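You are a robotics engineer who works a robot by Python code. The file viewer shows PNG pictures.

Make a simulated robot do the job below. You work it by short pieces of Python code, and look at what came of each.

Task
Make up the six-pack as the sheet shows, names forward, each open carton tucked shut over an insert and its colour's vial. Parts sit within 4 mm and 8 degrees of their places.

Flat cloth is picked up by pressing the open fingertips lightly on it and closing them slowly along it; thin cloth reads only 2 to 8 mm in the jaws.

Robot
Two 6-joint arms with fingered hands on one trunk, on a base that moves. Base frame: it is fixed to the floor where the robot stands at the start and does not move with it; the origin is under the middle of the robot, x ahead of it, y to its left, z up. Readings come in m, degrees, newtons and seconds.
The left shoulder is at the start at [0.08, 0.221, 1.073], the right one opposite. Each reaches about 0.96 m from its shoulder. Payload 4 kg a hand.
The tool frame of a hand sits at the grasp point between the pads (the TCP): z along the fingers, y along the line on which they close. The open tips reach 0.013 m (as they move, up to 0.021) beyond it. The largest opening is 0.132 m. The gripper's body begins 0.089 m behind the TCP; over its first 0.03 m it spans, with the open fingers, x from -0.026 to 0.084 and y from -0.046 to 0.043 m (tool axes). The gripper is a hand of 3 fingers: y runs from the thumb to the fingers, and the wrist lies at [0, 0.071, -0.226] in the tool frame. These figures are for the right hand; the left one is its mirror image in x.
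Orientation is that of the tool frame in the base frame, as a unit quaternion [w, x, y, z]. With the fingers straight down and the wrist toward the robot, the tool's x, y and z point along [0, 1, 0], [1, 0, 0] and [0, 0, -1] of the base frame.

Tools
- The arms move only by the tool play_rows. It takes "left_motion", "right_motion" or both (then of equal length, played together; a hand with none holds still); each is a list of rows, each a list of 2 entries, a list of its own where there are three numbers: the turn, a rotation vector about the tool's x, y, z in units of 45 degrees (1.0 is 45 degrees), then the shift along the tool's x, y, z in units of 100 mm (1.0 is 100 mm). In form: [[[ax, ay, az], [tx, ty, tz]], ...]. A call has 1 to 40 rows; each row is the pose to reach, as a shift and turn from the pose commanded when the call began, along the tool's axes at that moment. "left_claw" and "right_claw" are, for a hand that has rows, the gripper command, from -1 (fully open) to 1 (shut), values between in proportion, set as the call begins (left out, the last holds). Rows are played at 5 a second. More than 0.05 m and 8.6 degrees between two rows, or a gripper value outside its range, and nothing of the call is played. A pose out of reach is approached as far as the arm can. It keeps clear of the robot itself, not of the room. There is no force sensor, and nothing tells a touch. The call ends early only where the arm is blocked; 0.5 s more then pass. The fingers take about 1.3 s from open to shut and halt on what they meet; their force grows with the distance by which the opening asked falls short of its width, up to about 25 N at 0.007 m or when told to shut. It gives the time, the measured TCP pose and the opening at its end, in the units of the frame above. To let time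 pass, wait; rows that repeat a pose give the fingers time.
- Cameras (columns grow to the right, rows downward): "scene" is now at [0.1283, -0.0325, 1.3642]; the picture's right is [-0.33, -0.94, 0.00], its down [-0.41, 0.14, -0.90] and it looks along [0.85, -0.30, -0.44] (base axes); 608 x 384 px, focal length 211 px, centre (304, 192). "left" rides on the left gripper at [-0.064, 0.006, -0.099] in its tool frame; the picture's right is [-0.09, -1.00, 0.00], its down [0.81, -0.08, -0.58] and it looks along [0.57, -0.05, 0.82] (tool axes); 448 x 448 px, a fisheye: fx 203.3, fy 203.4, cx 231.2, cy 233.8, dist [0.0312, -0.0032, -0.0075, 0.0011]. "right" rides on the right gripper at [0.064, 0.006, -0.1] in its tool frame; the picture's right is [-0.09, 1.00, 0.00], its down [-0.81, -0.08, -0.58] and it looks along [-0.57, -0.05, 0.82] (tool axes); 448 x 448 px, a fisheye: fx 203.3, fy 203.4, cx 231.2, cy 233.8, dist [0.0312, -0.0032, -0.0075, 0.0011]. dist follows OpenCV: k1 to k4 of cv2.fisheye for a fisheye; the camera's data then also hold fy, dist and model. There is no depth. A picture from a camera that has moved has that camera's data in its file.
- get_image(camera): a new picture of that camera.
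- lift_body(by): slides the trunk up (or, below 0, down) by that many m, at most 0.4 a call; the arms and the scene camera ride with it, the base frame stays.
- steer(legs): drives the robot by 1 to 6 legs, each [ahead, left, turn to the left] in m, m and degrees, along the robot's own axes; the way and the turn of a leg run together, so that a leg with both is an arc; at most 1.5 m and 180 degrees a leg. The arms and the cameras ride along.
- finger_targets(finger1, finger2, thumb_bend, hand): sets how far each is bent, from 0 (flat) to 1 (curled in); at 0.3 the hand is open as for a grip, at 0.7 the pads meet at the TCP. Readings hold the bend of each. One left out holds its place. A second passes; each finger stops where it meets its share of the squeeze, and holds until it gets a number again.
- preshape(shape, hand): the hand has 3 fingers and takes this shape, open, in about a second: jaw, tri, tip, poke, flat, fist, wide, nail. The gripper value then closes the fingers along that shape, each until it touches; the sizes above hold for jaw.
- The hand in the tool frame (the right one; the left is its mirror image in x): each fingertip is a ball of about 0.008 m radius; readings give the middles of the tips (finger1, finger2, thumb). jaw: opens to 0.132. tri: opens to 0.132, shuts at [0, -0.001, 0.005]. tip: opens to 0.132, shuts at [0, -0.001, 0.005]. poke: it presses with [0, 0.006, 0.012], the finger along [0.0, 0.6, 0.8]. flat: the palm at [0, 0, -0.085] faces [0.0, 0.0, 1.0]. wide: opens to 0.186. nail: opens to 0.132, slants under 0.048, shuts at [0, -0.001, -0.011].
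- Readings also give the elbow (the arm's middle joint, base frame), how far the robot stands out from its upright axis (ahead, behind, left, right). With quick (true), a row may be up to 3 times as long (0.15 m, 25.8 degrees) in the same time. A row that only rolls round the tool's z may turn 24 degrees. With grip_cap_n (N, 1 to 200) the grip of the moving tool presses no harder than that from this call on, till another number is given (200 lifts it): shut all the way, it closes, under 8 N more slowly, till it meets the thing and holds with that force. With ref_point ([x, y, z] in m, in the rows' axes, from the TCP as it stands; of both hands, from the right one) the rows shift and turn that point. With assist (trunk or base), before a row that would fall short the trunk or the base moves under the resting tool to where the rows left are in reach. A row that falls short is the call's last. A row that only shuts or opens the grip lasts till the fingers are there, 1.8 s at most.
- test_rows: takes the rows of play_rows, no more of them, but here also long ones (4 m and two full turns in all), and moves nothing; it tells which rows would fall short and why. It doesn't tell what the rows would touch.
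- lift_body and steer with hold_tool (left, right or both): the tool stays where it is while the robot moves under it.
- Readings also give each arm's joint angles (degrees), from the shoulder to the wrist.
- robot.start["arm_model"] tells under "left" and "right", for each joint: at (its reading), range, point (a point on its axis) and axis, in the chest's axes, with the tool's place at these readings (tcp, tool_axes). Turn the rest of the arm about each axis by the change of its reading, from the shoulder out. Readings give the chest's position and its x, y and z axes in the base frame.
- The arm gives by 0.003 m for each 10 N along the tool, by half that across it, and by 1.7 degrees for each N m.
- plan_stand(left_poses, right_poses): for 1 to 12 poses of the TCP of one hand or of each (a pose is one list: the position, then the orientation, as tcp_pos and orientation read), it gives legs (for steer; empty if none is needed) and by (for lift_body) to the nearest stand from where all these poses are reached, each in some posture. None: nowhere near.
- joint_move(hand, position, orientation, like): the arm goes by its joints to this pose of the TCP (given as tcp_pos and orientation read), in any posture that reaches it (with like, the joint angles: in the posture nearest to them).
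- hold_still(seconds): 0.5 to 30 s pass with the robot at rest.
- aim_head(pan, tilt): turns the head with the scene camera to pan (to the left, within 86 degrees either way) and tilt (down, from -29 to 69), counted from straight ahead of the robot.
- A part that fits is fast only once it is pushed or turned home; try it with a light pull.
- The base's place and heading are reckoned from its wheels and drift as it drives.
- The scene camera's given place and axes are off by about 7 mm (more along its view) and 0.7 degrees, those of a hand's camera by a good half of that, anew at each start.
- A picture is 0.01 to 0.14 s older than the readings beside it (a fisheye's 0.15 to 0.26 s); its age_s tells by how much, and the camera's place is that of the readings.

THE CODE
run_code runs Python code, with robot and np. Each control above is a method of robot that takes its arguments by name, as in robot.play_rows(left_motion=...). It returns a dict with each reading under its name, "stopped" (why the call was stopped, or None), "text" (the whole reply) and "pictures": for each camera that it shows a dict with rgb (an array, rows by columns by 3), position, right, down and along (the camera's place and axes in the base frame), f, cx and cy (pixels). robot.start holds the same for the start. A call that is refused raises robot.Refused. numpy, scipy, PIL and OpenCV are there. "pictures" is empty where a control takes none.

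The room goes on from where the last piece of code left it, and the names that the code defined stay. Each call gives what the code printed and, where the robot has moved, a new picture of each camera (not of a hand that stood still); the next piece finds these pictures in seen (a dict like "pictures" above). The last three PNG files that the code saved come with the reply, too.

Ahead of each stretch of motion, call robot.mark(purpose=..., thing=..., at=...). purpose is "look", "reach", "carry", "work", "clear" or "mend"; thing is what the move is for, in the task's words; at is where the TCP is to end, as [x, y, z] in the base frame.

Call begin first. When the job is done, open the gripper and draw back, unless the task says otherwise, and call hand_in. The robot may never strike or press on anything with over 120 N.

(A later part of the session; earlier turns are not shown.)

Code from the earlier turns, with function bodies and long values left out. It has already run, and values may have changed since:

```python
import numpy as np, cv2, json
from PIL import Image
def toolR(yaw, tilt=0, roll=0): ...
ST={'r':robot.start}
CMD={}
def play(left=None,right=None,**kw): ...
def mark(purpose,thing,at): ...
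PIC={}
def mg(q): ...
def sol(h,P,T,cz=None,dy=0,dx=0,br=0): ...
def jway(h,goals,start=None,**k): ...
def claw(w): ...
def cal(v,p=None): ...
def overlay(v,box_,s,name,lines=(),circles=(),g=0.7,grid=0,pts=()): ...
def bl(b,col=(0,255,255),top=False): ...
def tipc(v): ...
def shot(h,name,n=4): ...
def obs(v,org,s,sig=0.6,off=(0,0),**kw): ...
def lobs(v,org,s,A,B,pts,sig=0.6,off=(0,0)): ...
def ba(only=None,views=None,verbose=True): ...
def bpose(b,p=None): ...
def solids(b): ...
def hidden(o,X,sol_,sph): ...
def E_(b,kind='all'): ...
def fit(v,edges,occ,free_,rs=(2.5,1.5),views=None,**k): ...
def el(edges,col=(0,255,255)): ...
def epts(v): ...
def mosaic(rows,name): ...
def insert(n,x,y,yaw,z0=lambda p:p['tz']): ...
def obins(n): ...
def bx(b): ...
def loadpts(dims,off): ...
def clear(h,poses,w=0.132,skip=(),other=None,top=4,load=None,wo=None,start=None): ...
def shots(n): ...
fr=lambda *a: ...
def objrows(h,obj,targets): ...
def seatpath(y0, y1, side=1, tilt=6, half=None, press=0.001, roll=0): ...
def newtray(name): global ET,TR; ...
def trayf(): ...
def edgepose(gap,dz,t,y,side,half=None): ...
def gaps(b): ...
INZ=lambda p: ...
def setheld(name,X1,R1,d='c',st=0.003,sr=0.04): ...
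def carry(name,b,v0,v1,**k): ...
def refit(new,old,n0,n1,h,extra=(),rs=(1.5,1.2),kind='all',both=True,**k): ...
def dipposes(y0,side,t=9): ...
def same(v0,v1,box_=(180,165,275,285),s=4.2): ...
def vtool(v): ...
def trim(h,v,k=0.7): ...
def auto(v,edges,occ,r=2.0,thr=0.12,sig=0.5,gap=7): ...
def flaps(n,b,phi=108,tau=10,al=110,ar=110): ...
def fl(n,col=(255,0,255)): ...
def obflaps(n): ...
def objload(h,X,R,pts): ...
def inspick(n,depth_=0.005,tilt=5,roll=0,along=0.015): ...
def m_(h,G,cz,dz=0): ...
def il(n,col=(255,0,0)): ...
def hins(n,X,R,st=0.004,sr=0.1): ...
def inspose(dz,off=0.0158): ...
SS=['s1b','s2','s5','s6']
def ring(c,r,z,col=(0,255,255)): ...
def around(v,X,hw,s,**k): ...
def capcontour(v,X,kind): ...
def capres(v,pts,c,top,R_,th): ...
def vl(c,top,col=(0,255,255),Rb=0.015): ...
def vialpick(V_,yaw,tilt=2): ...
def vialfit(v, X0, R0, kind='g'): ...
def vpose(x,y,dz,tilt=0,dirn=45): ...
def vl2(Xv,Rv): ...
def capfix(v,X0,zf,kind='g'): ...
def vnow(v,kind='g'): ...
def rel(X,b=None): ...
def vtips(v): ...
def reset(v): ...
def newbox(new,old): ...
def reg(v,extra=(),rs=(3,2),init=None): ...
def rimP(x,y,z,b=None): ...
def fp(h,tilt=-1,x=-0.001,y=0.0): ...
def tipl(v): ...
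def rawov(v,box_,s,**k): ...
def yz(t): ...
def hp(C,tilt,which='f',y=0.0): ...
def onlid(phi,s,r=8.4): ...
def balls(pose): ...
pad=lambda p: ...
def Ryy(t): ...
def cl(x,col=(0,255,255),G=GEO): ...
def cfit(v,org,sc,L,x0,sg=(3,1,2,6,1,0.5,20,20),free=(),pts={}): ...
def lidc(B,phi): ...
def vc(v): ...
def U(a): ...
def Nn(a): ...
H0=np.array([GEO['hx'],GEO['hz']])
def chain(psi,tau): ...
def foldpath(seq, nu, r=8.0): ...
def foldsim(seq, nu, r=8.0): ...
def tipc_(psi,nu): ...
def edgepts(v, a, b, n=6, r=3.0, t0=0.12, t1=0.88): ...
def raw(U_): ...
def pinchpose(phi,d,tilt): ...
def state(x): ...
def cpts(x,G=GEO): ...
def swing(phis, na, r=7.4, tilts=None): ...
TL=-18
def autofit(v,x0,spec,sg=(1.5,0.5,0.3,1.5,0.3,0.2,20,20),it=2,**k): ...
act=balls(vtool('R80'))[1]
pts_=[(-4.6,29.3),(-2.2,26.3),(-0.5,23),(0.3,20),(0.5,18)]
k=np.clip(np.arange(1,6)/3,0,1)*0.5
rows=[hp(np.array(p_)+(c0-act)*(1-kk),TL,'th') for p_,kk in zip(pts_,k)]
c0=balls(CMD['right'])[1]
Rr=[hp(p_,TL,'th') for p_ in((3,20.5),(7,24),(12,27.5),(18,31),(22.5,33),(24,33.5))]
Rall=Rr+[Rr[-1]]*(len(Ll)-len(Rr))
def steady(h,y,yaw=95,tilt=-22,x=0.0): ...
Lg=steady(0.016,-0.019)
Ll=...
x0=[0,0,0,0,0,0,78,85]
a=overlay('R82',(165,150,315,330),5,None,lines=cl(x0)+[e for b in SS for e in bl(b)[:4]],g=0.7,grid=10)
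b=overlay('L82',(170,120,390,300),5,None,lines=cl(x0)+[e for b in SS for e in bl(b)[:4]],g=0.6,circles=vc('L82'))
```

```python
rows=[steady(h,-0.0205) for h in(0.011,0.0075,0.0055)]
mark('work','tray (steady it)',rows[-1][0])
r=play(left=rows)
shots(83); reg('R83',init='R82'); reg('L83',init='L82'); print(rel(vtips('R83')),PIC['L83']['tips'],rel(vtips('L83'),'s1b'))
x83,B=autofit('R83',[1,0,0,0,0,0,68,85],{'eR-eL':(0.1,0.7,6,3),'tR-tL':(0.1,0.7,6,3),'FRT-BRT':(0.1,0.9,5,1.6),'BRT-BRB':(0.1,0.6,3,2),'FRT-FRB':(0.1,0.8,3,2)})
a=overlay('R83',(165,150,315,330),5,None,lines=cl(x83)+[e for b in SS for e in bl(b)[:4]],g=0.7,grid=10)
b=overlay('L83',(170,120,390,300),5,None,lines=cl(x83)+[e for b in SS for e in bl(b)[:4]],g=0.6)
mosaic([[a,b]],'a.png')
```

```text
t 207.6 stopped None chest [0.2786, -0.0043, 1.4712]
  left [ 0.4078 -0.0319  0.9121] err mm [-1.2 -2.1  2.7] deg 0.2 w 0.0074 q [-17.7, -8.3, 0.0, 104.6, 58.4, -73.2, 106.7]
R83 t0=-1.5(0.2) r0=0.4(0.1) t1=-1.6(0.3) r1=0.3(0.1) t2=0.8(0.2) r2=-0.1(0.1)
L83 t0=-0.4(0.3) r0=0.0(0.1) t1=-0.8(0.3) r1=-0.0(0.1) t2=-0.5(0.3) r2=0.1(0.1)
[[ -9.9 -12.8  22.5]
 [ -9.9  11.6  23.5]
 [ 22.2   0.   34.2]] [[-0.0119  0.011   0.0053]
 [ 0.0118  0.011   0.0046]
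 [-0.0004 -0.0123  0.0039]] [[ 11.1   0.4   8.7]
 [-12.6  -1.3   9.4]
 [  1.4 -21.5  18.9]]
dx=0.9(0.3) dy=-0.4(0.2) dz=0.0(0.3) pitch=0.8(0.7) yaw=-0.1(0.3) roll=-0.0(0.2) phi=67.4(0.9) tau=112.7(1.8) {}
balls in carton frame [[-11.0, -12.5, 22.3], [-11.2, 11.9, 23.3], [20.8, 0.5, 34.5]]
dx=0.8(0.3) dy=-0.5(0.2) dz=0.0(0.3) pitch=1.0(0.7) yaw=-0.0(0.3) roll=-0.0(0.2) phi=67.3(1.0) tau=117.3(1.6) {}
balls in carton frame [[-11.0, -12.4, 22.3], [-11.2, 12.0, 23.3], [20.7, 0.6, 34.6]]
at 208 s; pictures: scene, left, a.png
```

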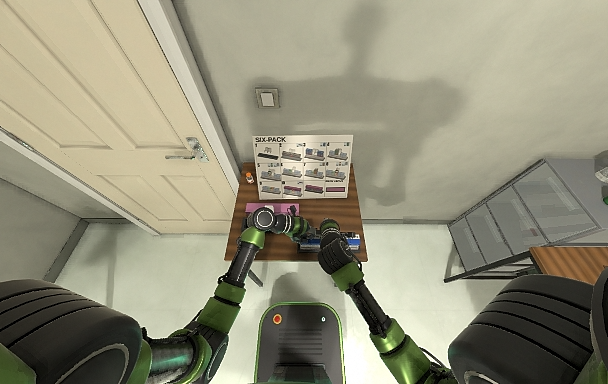

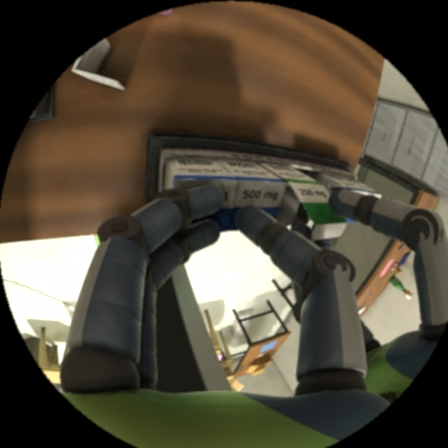

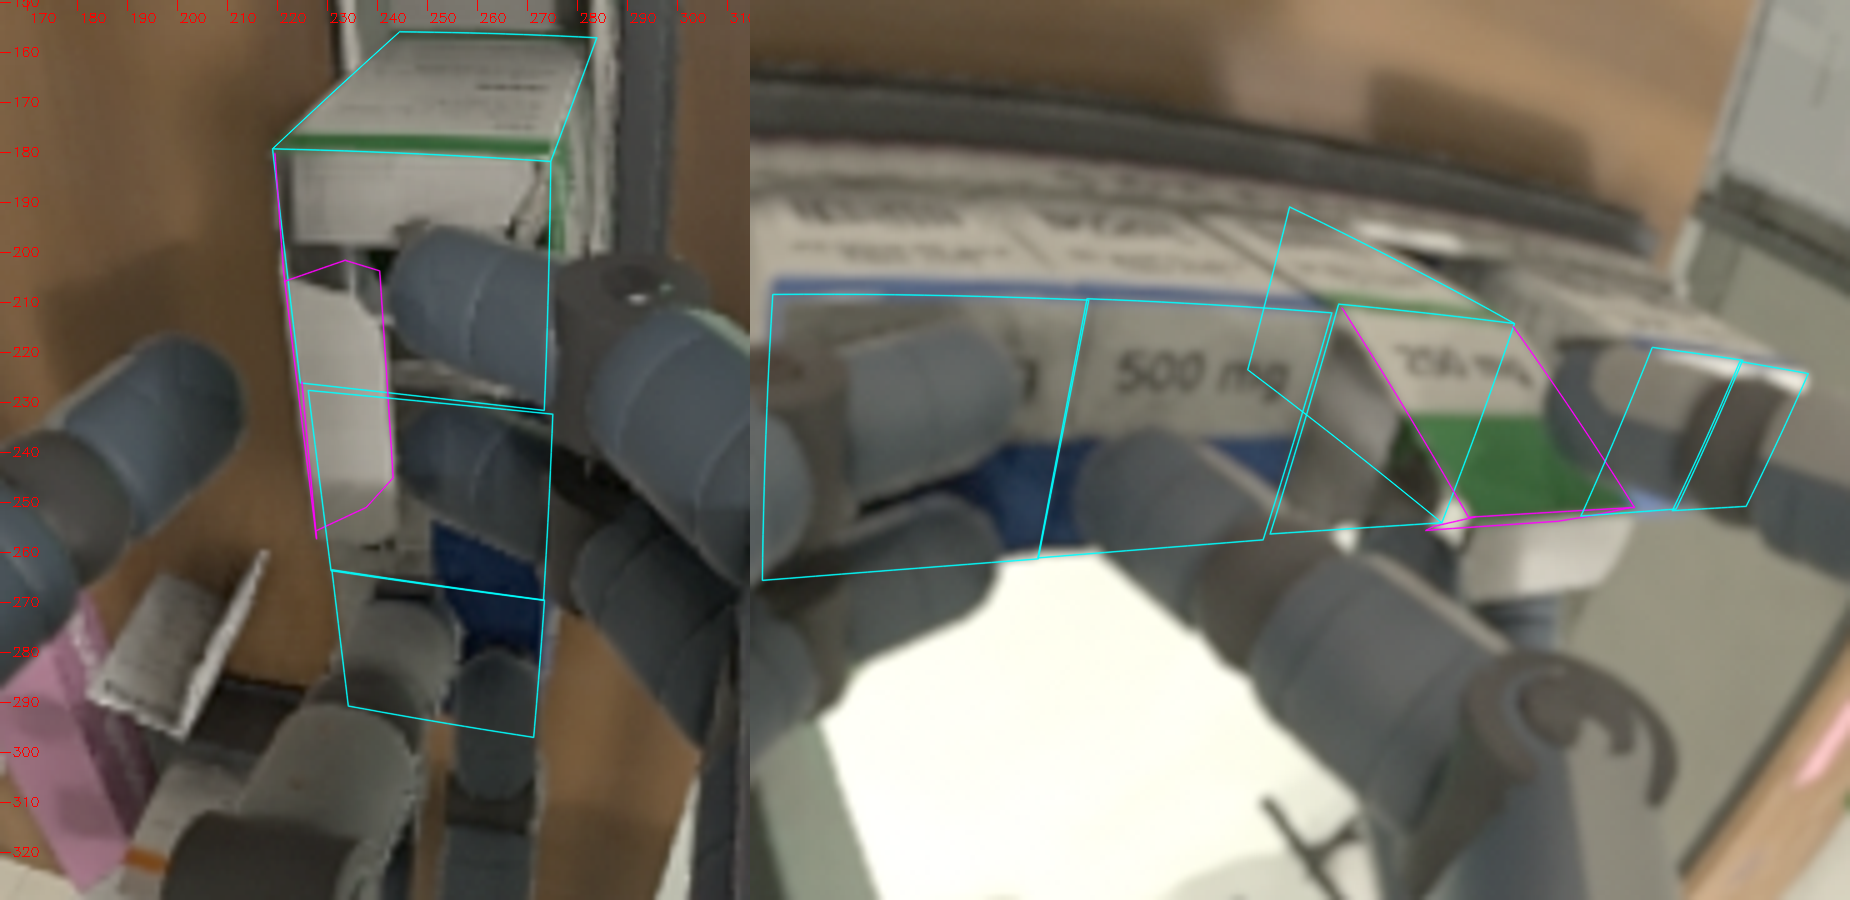

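```python
print(balls(CMD['right']),balls(vtool('R83')))
trim('right','R83',0.5)
pl=[(68,33,9.5),(62,33,7.7),(54,33,7.7),(46,33,7.7),(38,32.5,7.7),(31,32,7.7),(27,31.5,7.7)]
rows=[hp(H0+s_*U(a)+r_*Nn(a),TL,'th') for a,s_,r_ in pl]
mark('work','lid of the green carton',rows[-1][0])
r=play(right=rows,left=[steady(0.004,-0.0205)])
shots(84); reg('R84',init='R83'); reg('L84',init='L83'); print(rel(vtips('R84')),PIC['L84']['tips'],rel(vtips('L84'),'s1b'))
x0=[0,0,0,0,0,0,27,78]
a=overlay('R84',(165,150,295,300),6,None,lines=cl(x0)+[e for b in SS for e in bl(b)[:4]],g=0.7,grid=10)
b=overlay('L84',(250,140,370,290),6,None,lines=cl(x0)+[e for b in SS for e in bl(b)[:4]],g=0.6)
mosaic([[a,b]],'a.png')
```

```text
[array([-9.3, 21. ]), array([24. , 33.5])] [array([-10.6,  22. ]), array([22.7, 34.4])]
trim right [-1.3 -0.2  1. ] [-0.43  0.16  0.23]
t 209.6 stopped None chest [0.2773, -0.0046, 1.4713]
  left [ 0.4075 -0.0317  0.9124] err mm [-1.5 -1.9  4.5] deg 0.3 w 0.0074 q [-17.7, -8.2, 0.0, 104.5, 58.5, -73.2, 106.6]
  right [ 0.3854 -0.0969  0.923 ] err mm [0.8 1.  8.4] deg 1.2 w 0.0183 q [-37.2, -27.3, 0.0, 122.4, -42.0, -50.8, -128.2]
R84 t0=-1.7(0.2) r0=0.2(0.1) t1=0.3(0.3) r1=0.3(0.1) t2=-0.0(0.2) r2=-0.2(0.1)
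L84 t0=-1.6(0.2) r0=0.3(0.1) t1=-0.4(0.3) r1=0.2(0.1) t2=0.3(0.3) r2=-0.1(0.1)
[[-36.1 -12.3  16.6]
 [-36.   12.1  17.8]
 [  0.4  -0.2  29.1]] [[-0.0119  0.011   0.0053]
 [ 0.0118  0.011   0.0046]
 [-0.0004 -0.0123  0.0039]] [[ 11.2   0.6   8.1]
 [-12.5  -1.3   8.7]
 [  1.6 -21.4  18.3]]
at 210 s; pictures: scene, right, a.png
```

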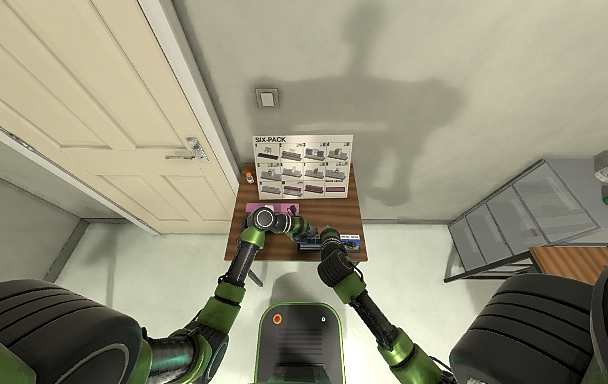

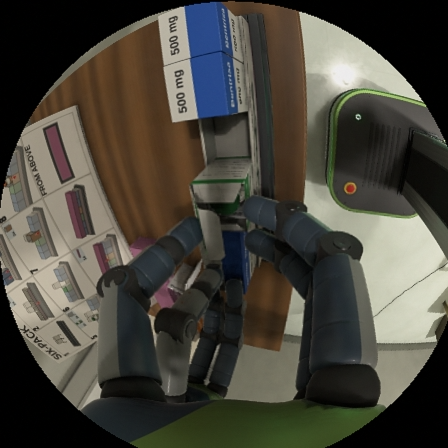

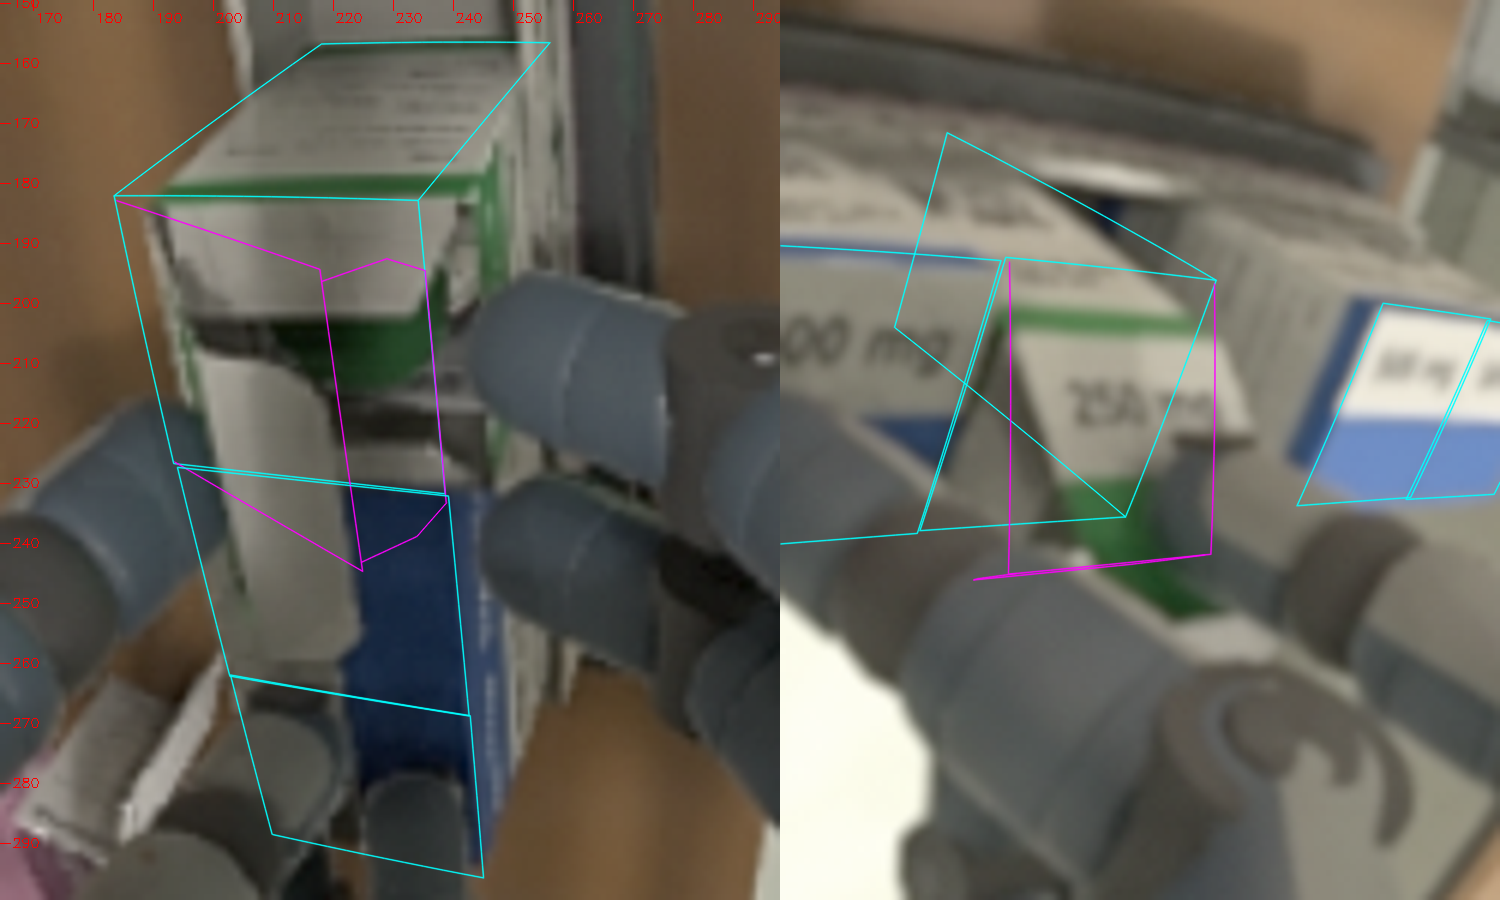

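```python
print(ST['r']['right_fingertips'],balls(CMD['right']))
L84={'FRT-BRT':[(200,199),(330,198),(460,197)],'eL-eR':[(198,370),(222,500),(248,640)],'tL-tR':[(333,410),(345,510),(360,625)],'BRT-BRB':[(270,85),(215,138),(172,178)],'FRB-BRB':[(330,50),(420,45),(500,42)],'hR-hL':[(148,230),(165,320),(180,395)]}
x84,B=cfit('R84',(165,150),6,L84,[-6,0,1,-6,0,0,65,80],sg=(5,1,2,8,1,0.5,20,10),pts={'FRT':(480,197),'BRT':(143,204),'eR':(195,352),'eL':(252,660)})
print('thumb s,r',lidc(B[2],x84[6]))
L81={'FRT-BRT':[(280,285),(440,274),(610,264)],'hR-hL':[(214,320),(228,400),(243,465)],'eL-eR':[(398,475),(420,640),(445,820)],'tL-tR':[(545,490),(552,600),(562,750)],
 'BRT-BRB':[(300,150),(265,205),(235,250)],'FRB-BRB':[(355,82),(470,76),(610,68)],'hR-eR':[(260,330),(320,385),(380,437)],'hL-eL':[(360,745),(400,795),(435,835)]}
x81,B=cfit('R81',(165,150),7,L81,[-11,0,2,-10,0,0,54,82],sg=(5,1,4,8,1,0.5,20,10),pts={'FRT':(650,264),'BRT':(209,288),'eL':(448,848)})
print('thumb s,r',lidc(B[2],x81[6]))
mosaic([[overlay('R84',(175,165,265,275),10,None,lines=cl(x84),g=0.6),overlay('R84',(175,165,265,275),10,None,g=0.6)]],'a.png')
mosaic([[overlay('L84',(260,160,350,260),10,None,lines=cl(x84),g=0.6),overlay('L84',(260,160,350,260),10,None,g=0.6)]],'b.png')
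```

```text
[[0.0125, 0.017, 0.0054], [-0.0119, 0.0167, 0.0043], [0.0, -0.0215, 0.0054]] [array([-39.3,   9. ]), array([-6.1, 21.5])]
dx=-6.0(0.4) dy=-0.3(0.4) dz=1.6(0.8) pitch=-6.9(0.9) yaw=-0.9(0.4) roll=0.3(0.2) phi=61.9(1.0) tau=91.8(5.0) {'eR': [-0.5, -1.0]}
balls in carton frame [[-27.8, -12.6, 18.5], [-28.1, 11.8, 19.7], [9.7, 0.4, 26.5]]
thumb s,r [27.3  4.6]
dx=-10.6(0.3) dy=-1.0(0.3) dz=1.0(0.7) pitch=-11.5(0.8) yaw=-0.1(0.3) roll=0.4(0.2) phi=55.2(0.8) tau=95.2(1.8) {'FRT': [-0.9, 0.3]}
balls in carton frame [[-18.0, -11.4, 8.9], [-18.2, 12.9, 9.1], [17.4, 1.3, 14.9]]
thumb s,r [12.6  7.4]
at 210 s; pictures: a.png, b.png
```

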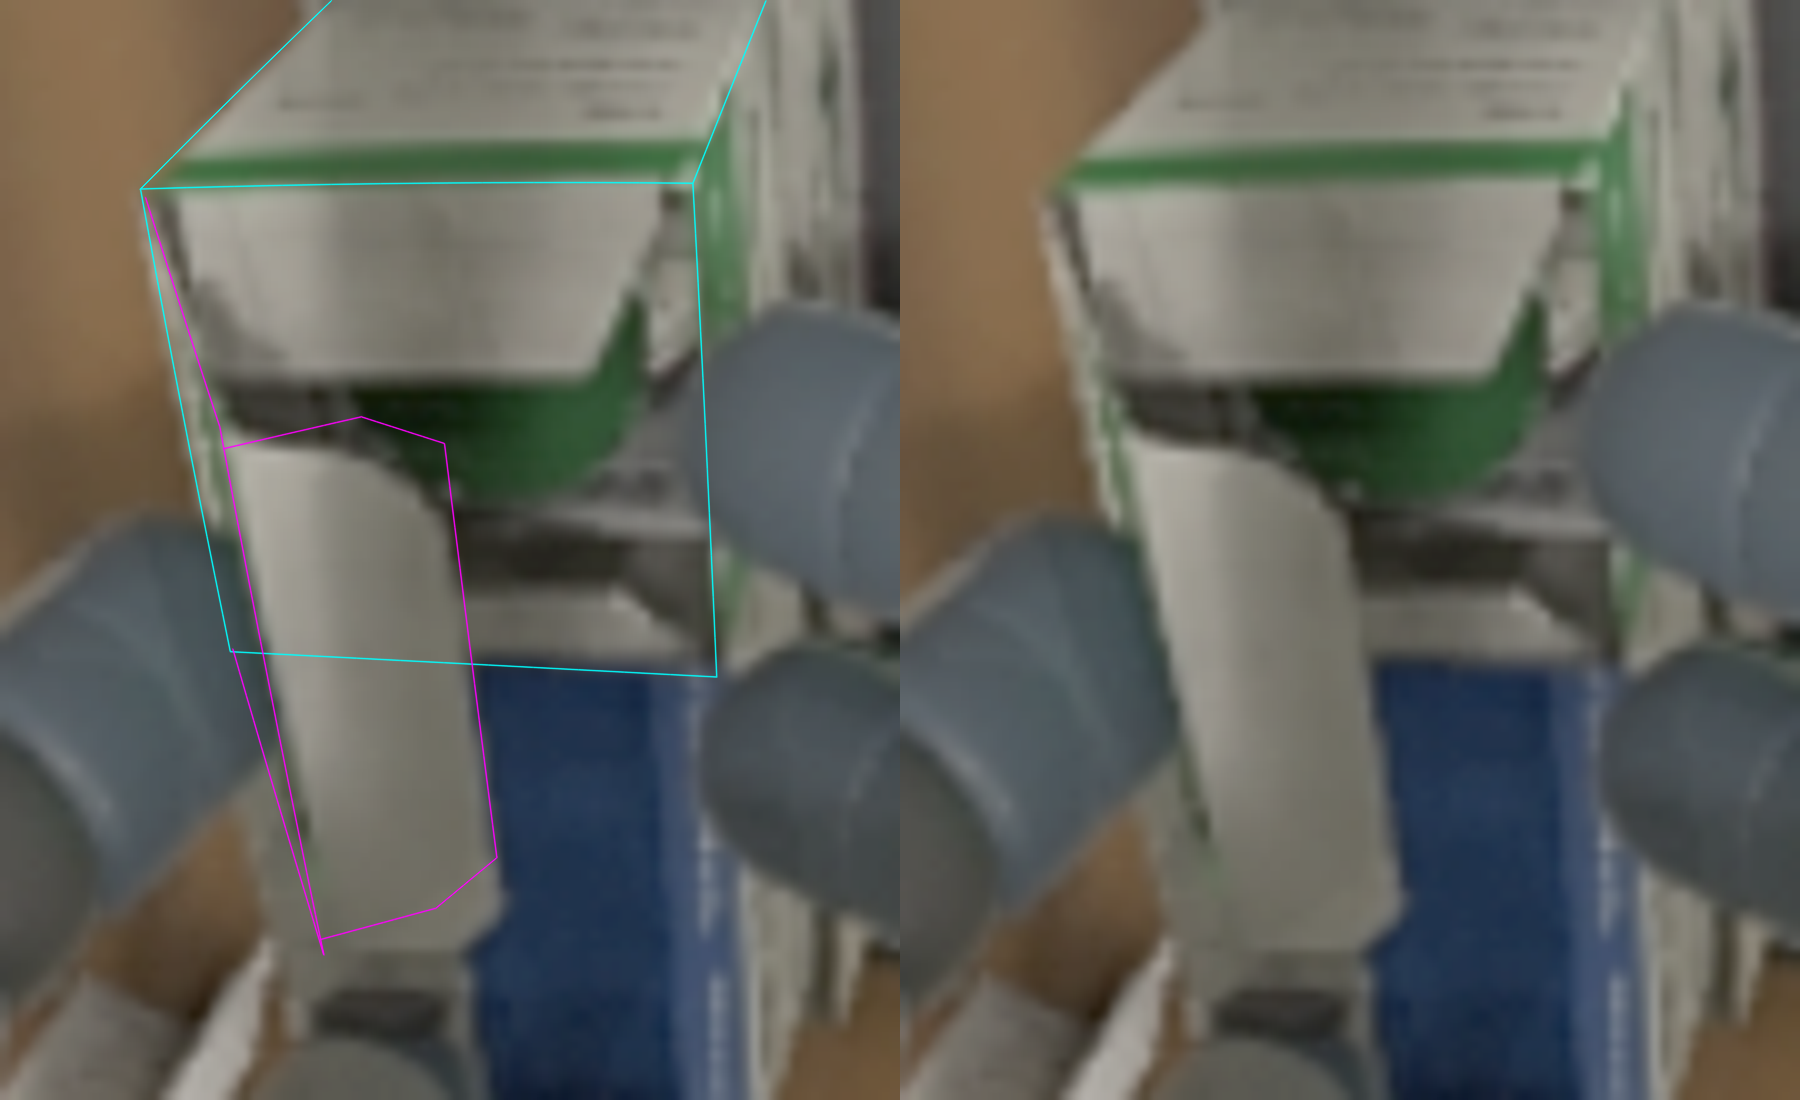

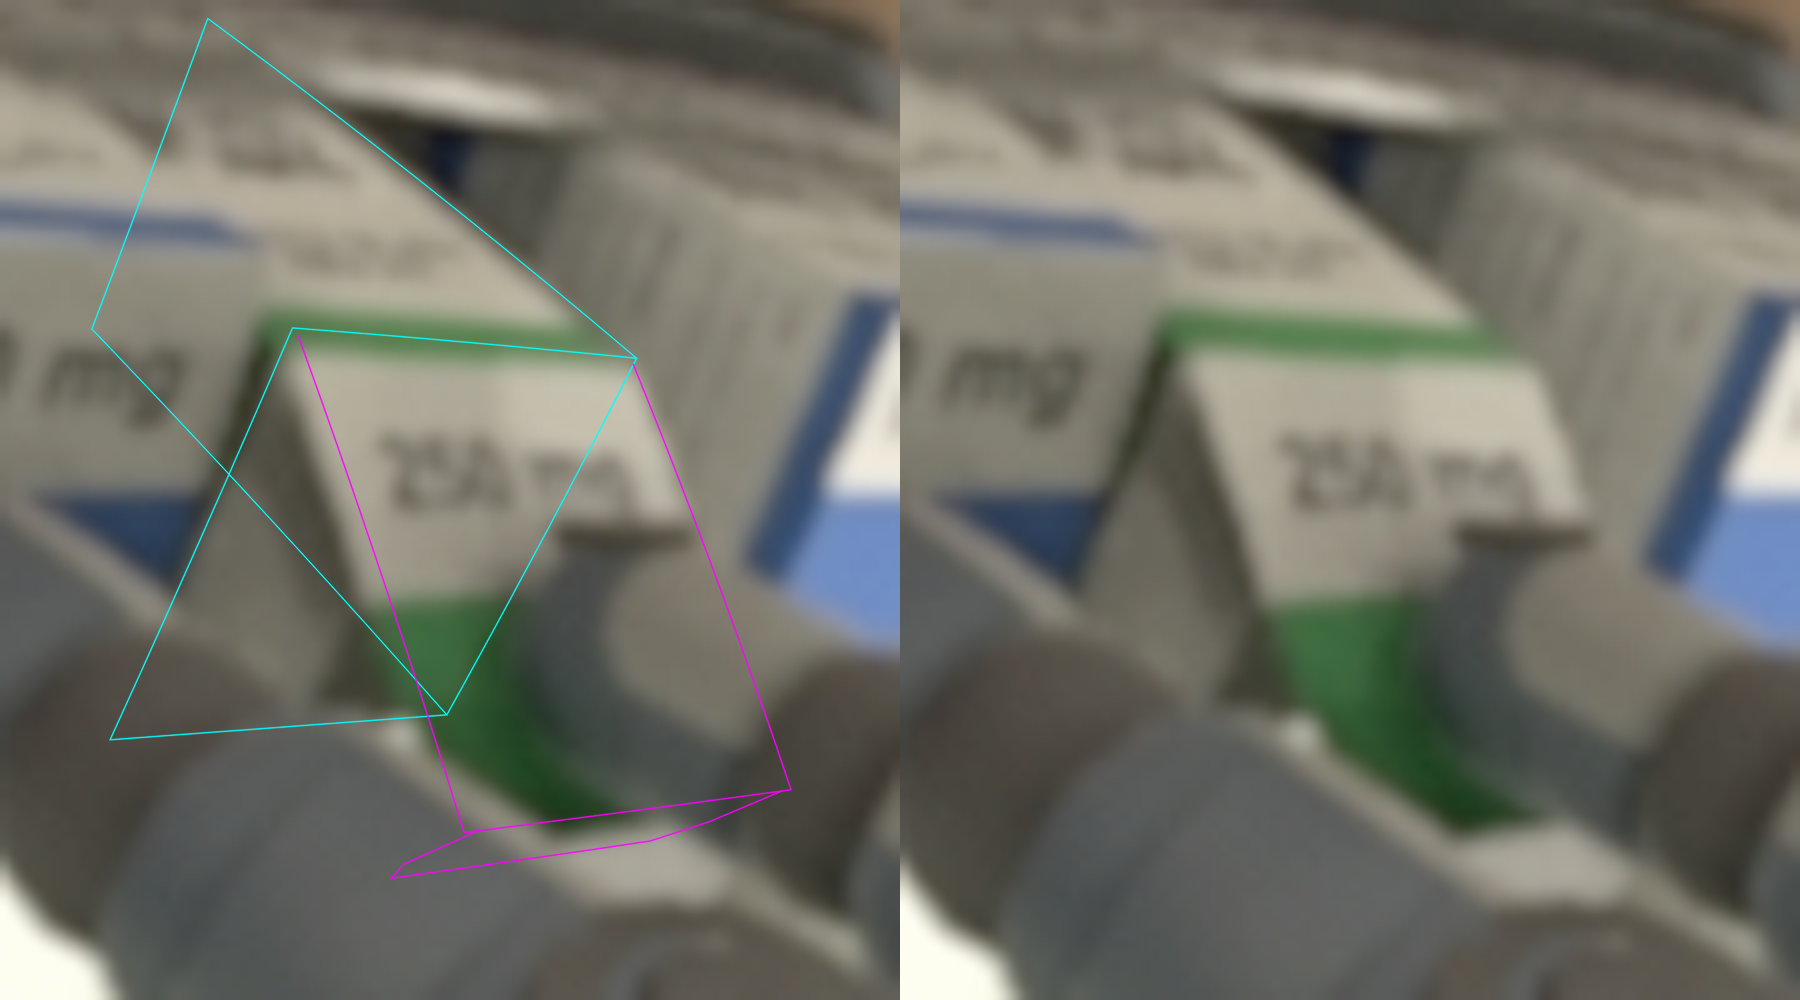

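```python
TIP={'f':np.array([0.0176,0.0052]),'th':np.array([-0.0177,0.0040])}
print(balls(CMD['right']))
pl=[(-36,14),(-31,18.5),(-24,20),(-17,18.5),(-13.5,15),(-13,11),(-13,8)]
rows=[hp(p_,TL,'f') for p_ in pl]
mark('mend','side flaps of the green carton',rows[-1][0])
r=play(right=rows)
shots(85); reg('R85',init='R83'); reg('L85',init='L83'); print(PIC['R85']['tips'],rel(vtips('R85')),rel(vtips('L85'),'s1b'))
x0=[0,0,0,0,0,0,67,78]
a=overlay('R85',(185,160,305,290),7,None,lines=cl(x0)[:4],g=0.6,grid=10)
b=overlay('L85',(260,160,360,260),9,None,g=0.6)
mosaic([[a,b]],'a.png')
```

```text
[array([-39.3,   9.4]), array([-6.1, 21.5])]
t 211.6 stopped None chest [0.2777, -0.0046, 1.4712]
  right [ 0.4081 -0.0979  0.9147] err mm [-2.9  0.   1.5] deg 0.6 w 0.017 q [-33.2, -23.7, 0.0, 119.2, -38.0, -49.1, -133.1]
R85 t0=-2.2(0.2) r0=0.1(0.1) t1=0.6(0.3) r1=0.5(0.1) t2=0.3(0.2) r2=-0.2(0.1)
L85 t0=-0.8(0.3) r0=0.1(0.1) t1=-0.5(0.3) r1=-0.0(0.1) t2=0.3(0.3) r2=-0.2(0.1)
[[ 0.0125  0.017   0.0054]
 [-0.0119  0.0167  0.0043]
 [ 0.0002 -0.0172  0.0041]] [[-12.8 -12.7   8.8]
 [-12.7  11.7  10. ]
 [ 19.5  -0.7  20.5]] [[ 12.6   3.1   8.5]
 [-11.4  -1.2   9.2]
 [  3.  -21.5  19.1]]
at 212 s; pictures: scene, right, a.png
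```

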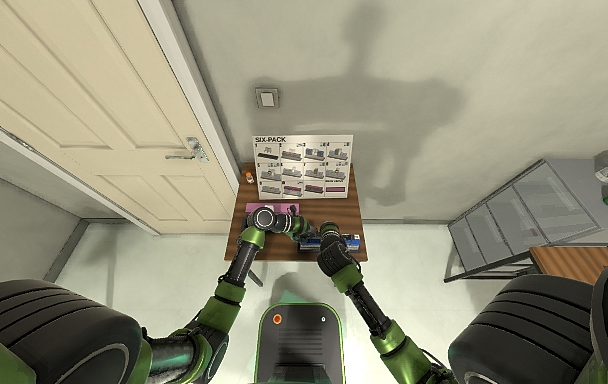

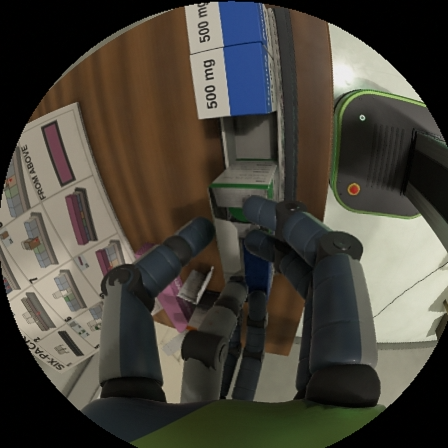

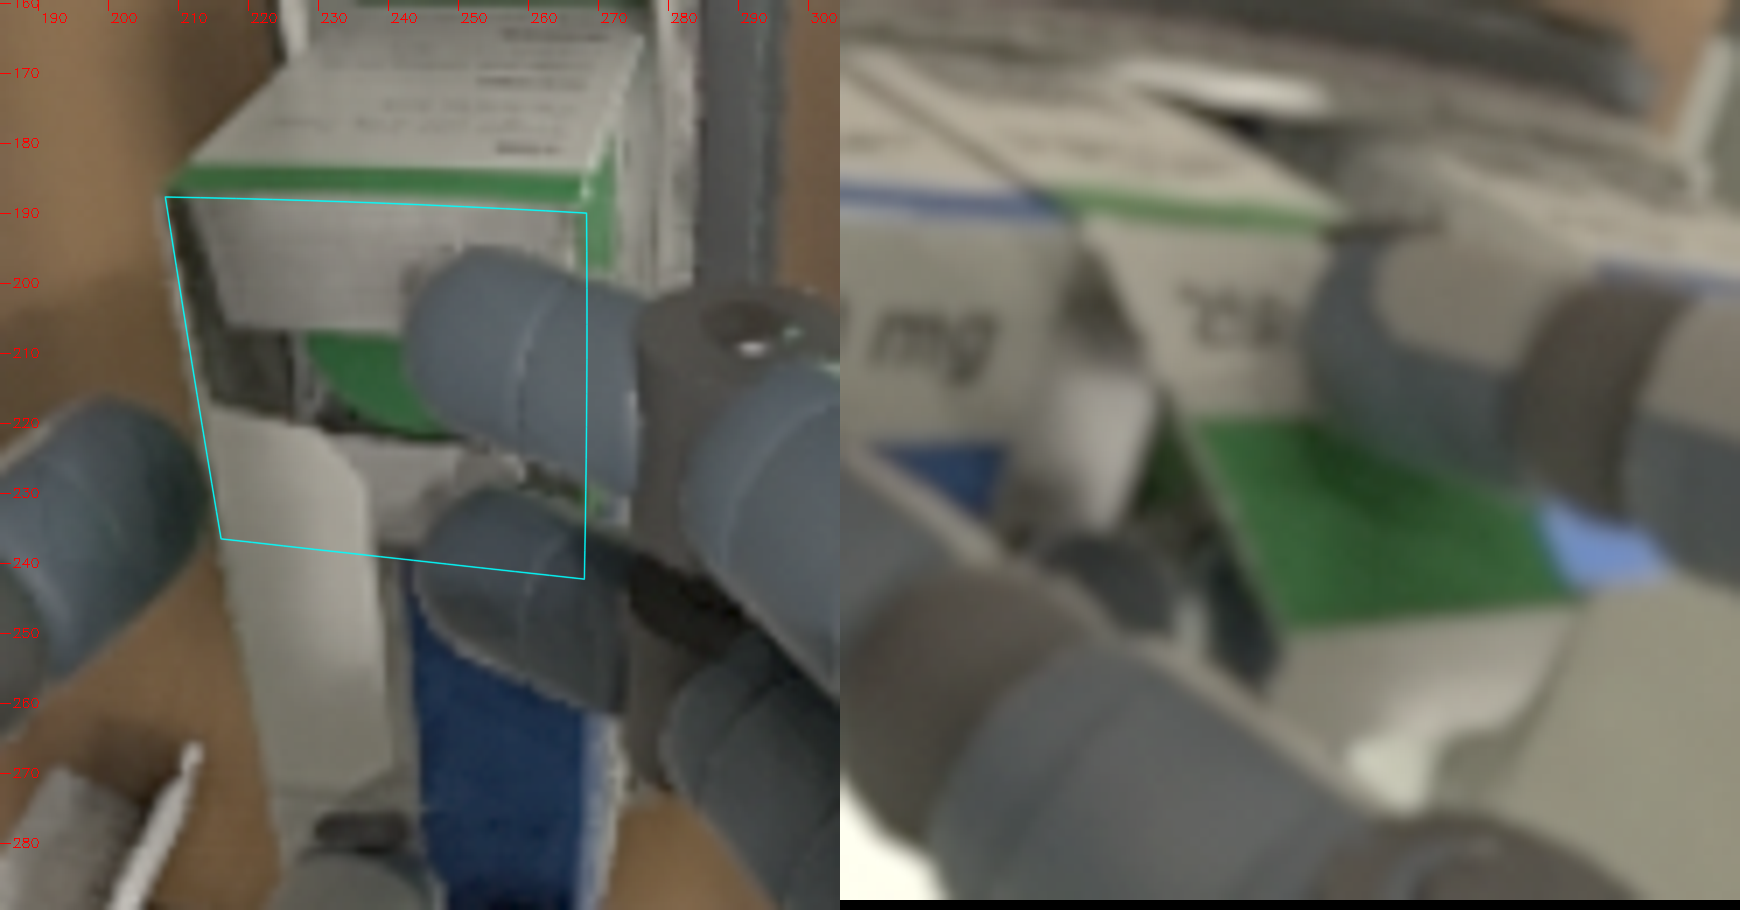

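```python
print([k for k in PIC if k[1:] in ('84','85')])
Image.fromarray(PIC['R85']['rgb']).resize((1120,1120),Image.BICUBIC).save('a.png')
Image.fromarray(PIC['L85']['rgb']).resize((1120,1120),Image.BICUBIC).save('b.png')
```

```text
['L84', 'R84', 'L85', 'R85']
at 212 s; pictures: a.png, b.png
```

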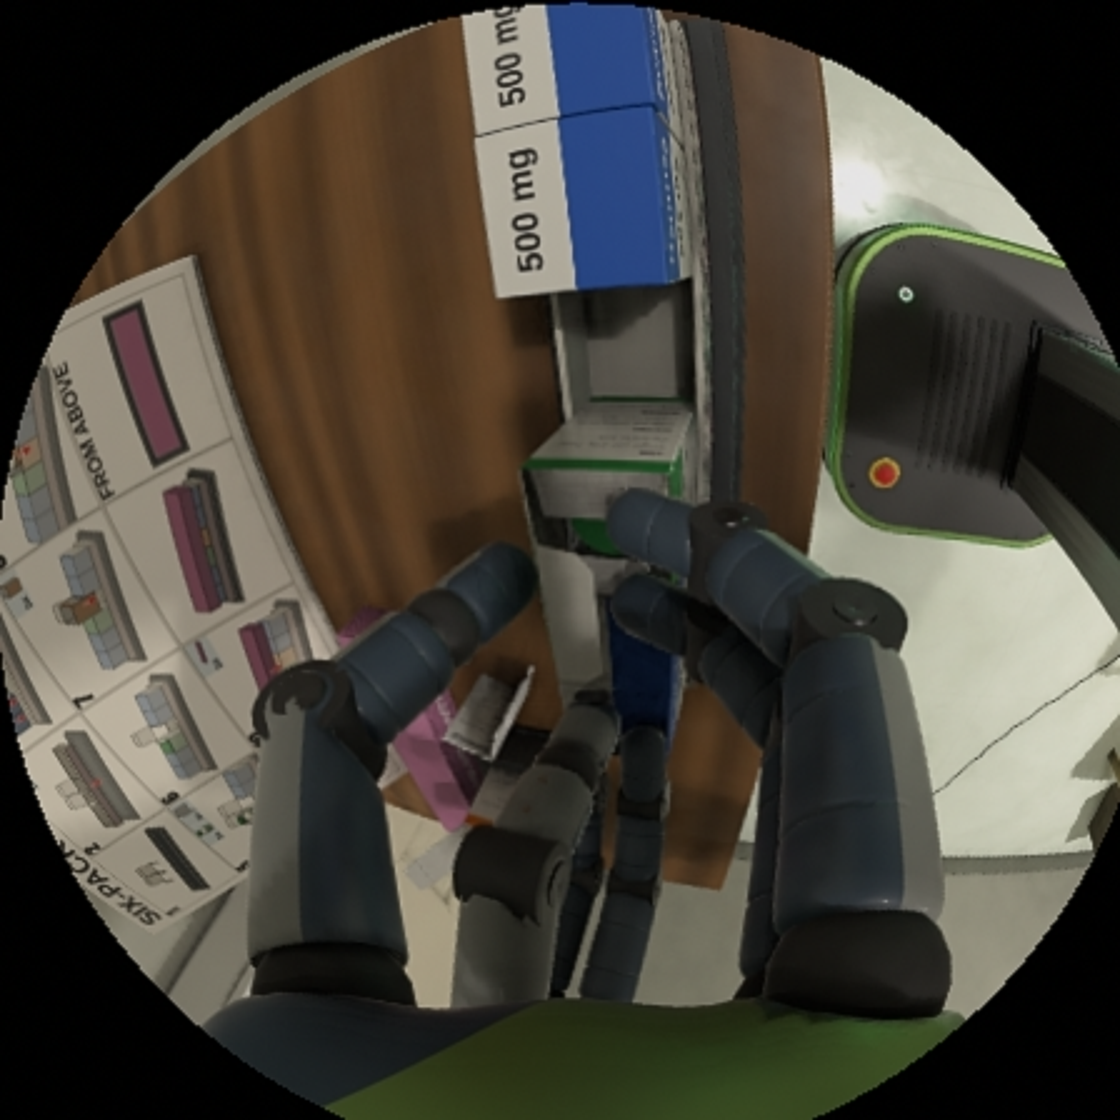

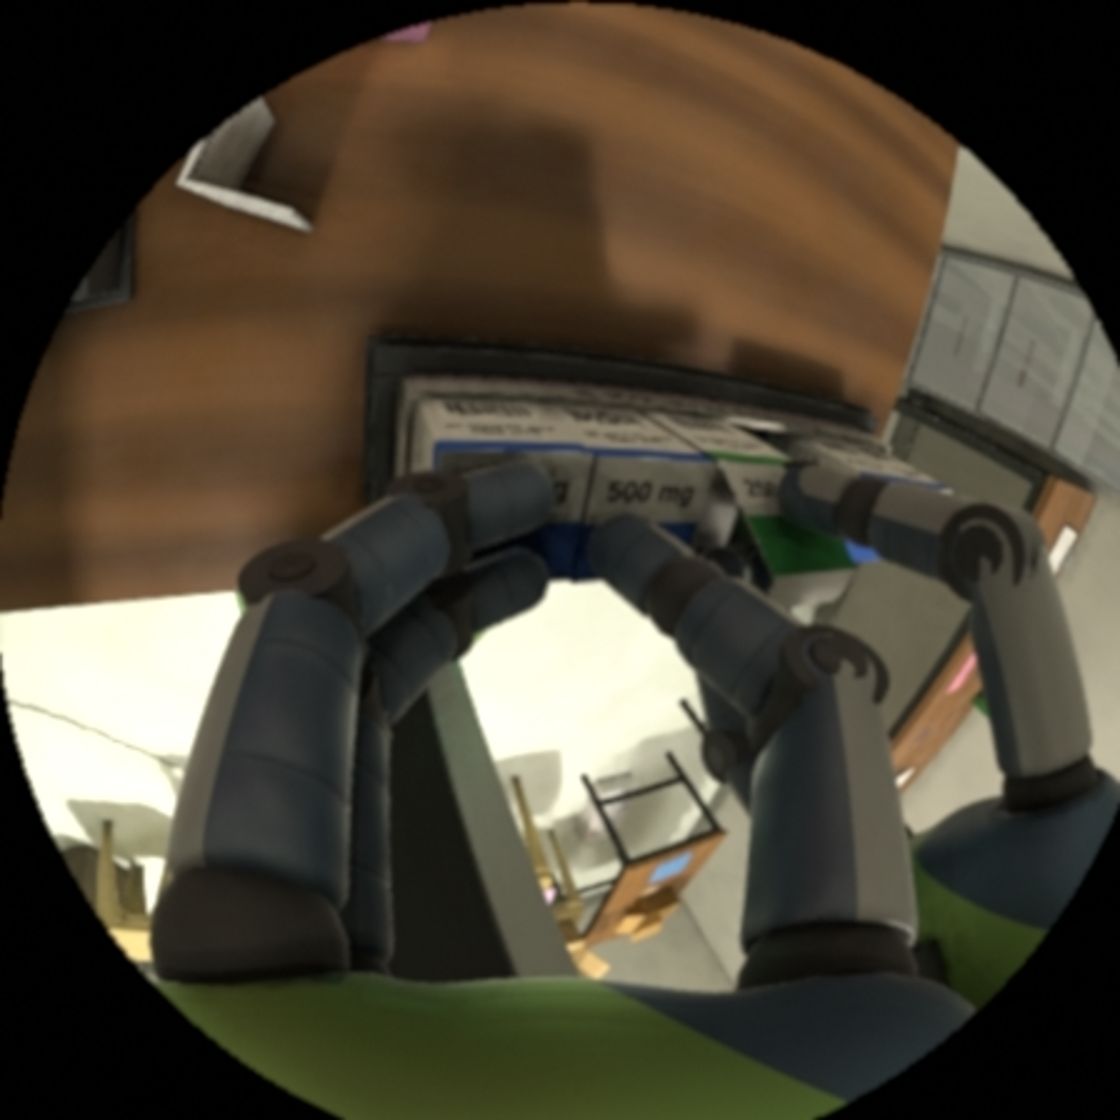

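```python
x0=[0,0,0,0,0,0,67,80]
a=overlay('R85',(190,160,310,300),7,None,lines=[],g=0.6)
b=overlay('R85',(190,160,310,300),7,None,lines=cl(x0),circles=[(t,0.008) for t in vtips('R85')],g=0.6)
mosaic([[a,b]],'a.png')
a=overlay('L85',(250,150,370,280),7,None,lines=[],g=0.6)
b=overlay('L85',(250,150,370,280),7,None,lines=cl(x0),g=0.6)
mosaic([[a,b]],'b.png')
print([rel(t) for t in vtips('R85')], balls(CMD['right']))
```

```text
[array([-12.8, -12.7,   8.8]), array([-12.7,  11.7,  10. ]), array([19.5, -0.7, 20.5])] [array([-13.,   8.]), array([20.2, 20. ])]
at 212 s; pictures: a.png, b.png
```

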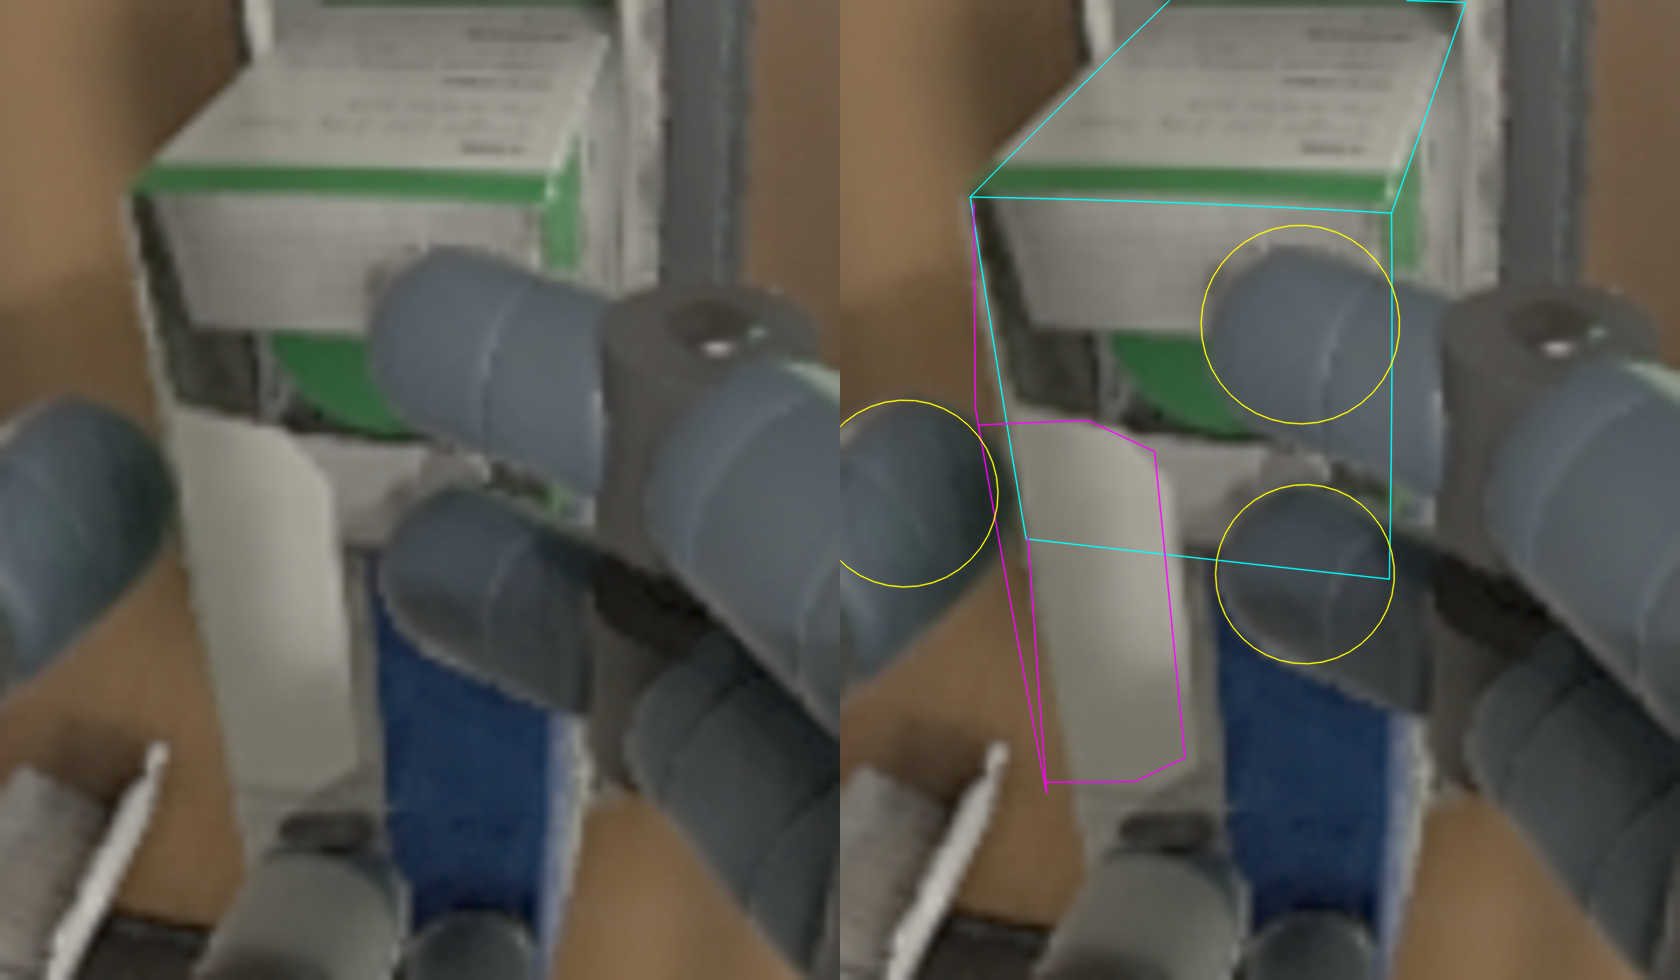

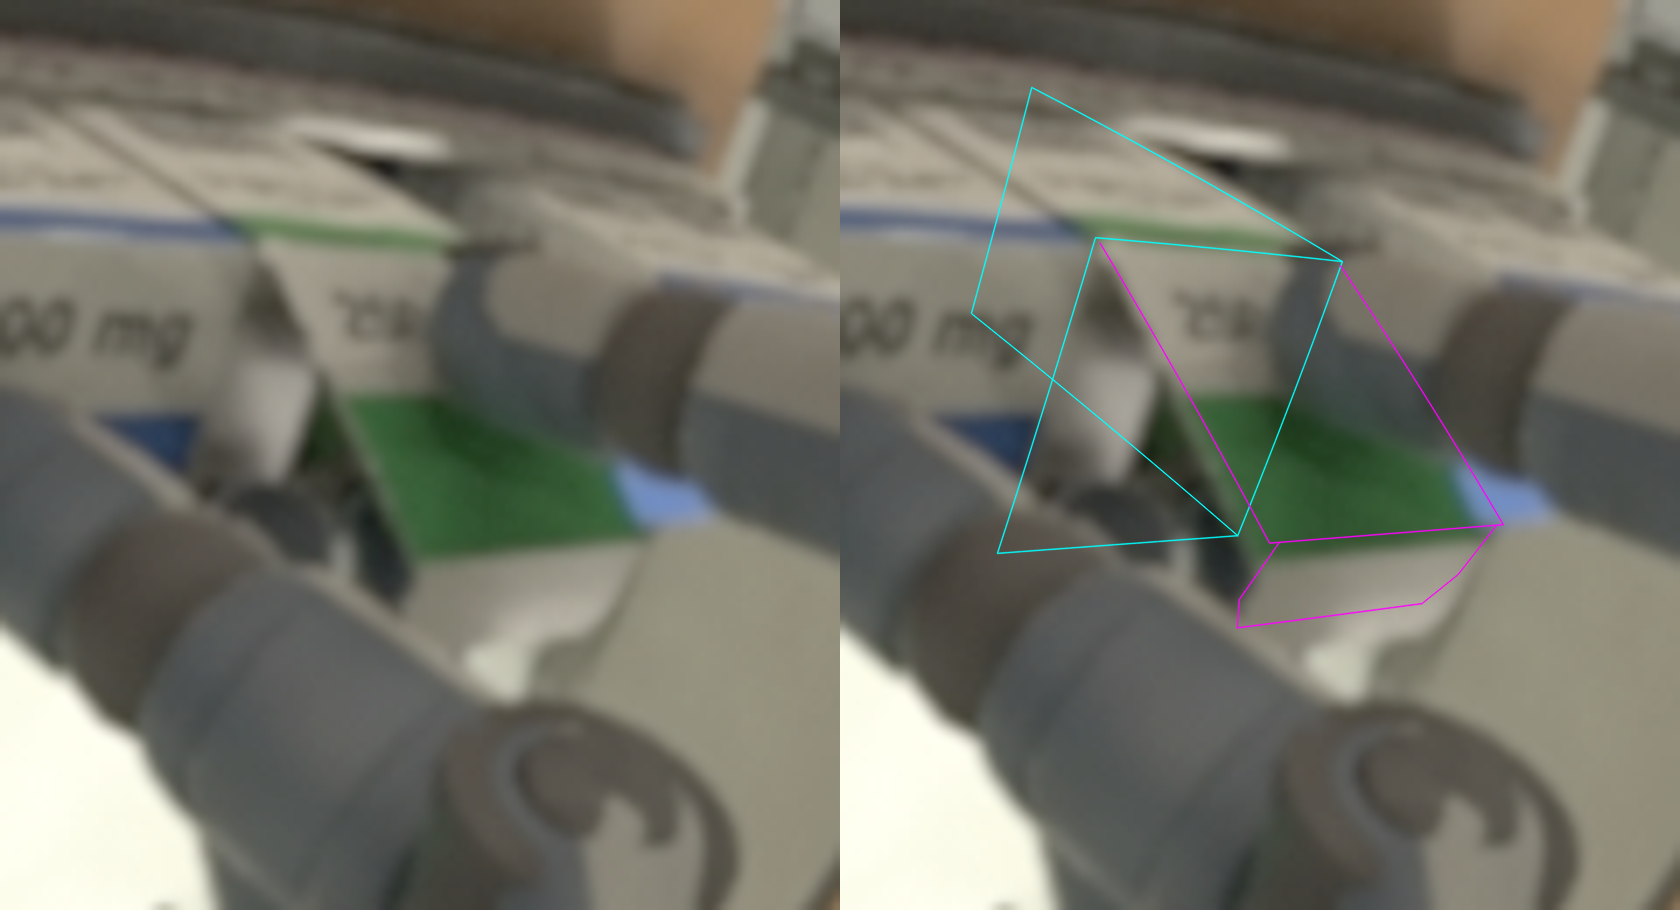

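```python
def flapl(al,sy,col,x=None):
    a=np.radians(al); O=rimP(0,0,0); R=np.eye(3)
    if x is not None: _,O,R=cpts(x)
    f=lambda X,s:O+R@np.array([X,sy*(18.6-s*np.cos(a)),0.3+s*np.sin(a)])/1000
    P=[f(-16.9,0),f(-13.7,11.4),f(13.8,11.4),f(17,0)]
    return [(P[i],P[i+1],col) for i in range(3)]
L=[]
for al,col in((-20,(255,0,0)),(0,(255,255,0)),(20,(0,255,0))):
    L+=flapl(al,-1,col)+flapl(al,1,col)
a=overlay('R85',(200,175,290,255),10,None,lines=L+cl(x0)[:8],g=0.6)
b=overlay('L85',(265,175,335,245),11.43,None,lines=L+cl(x0)[:8],g=0.6)
mosaic([[a,b]],'a.png')
print(rel(cal('R85')['position']),rel(cal('L85')['position']))
```

```text
[-35.  -66.4 108.1] [ 56.8 112.5 106.6]
at 212 s; pictures: a.png
```

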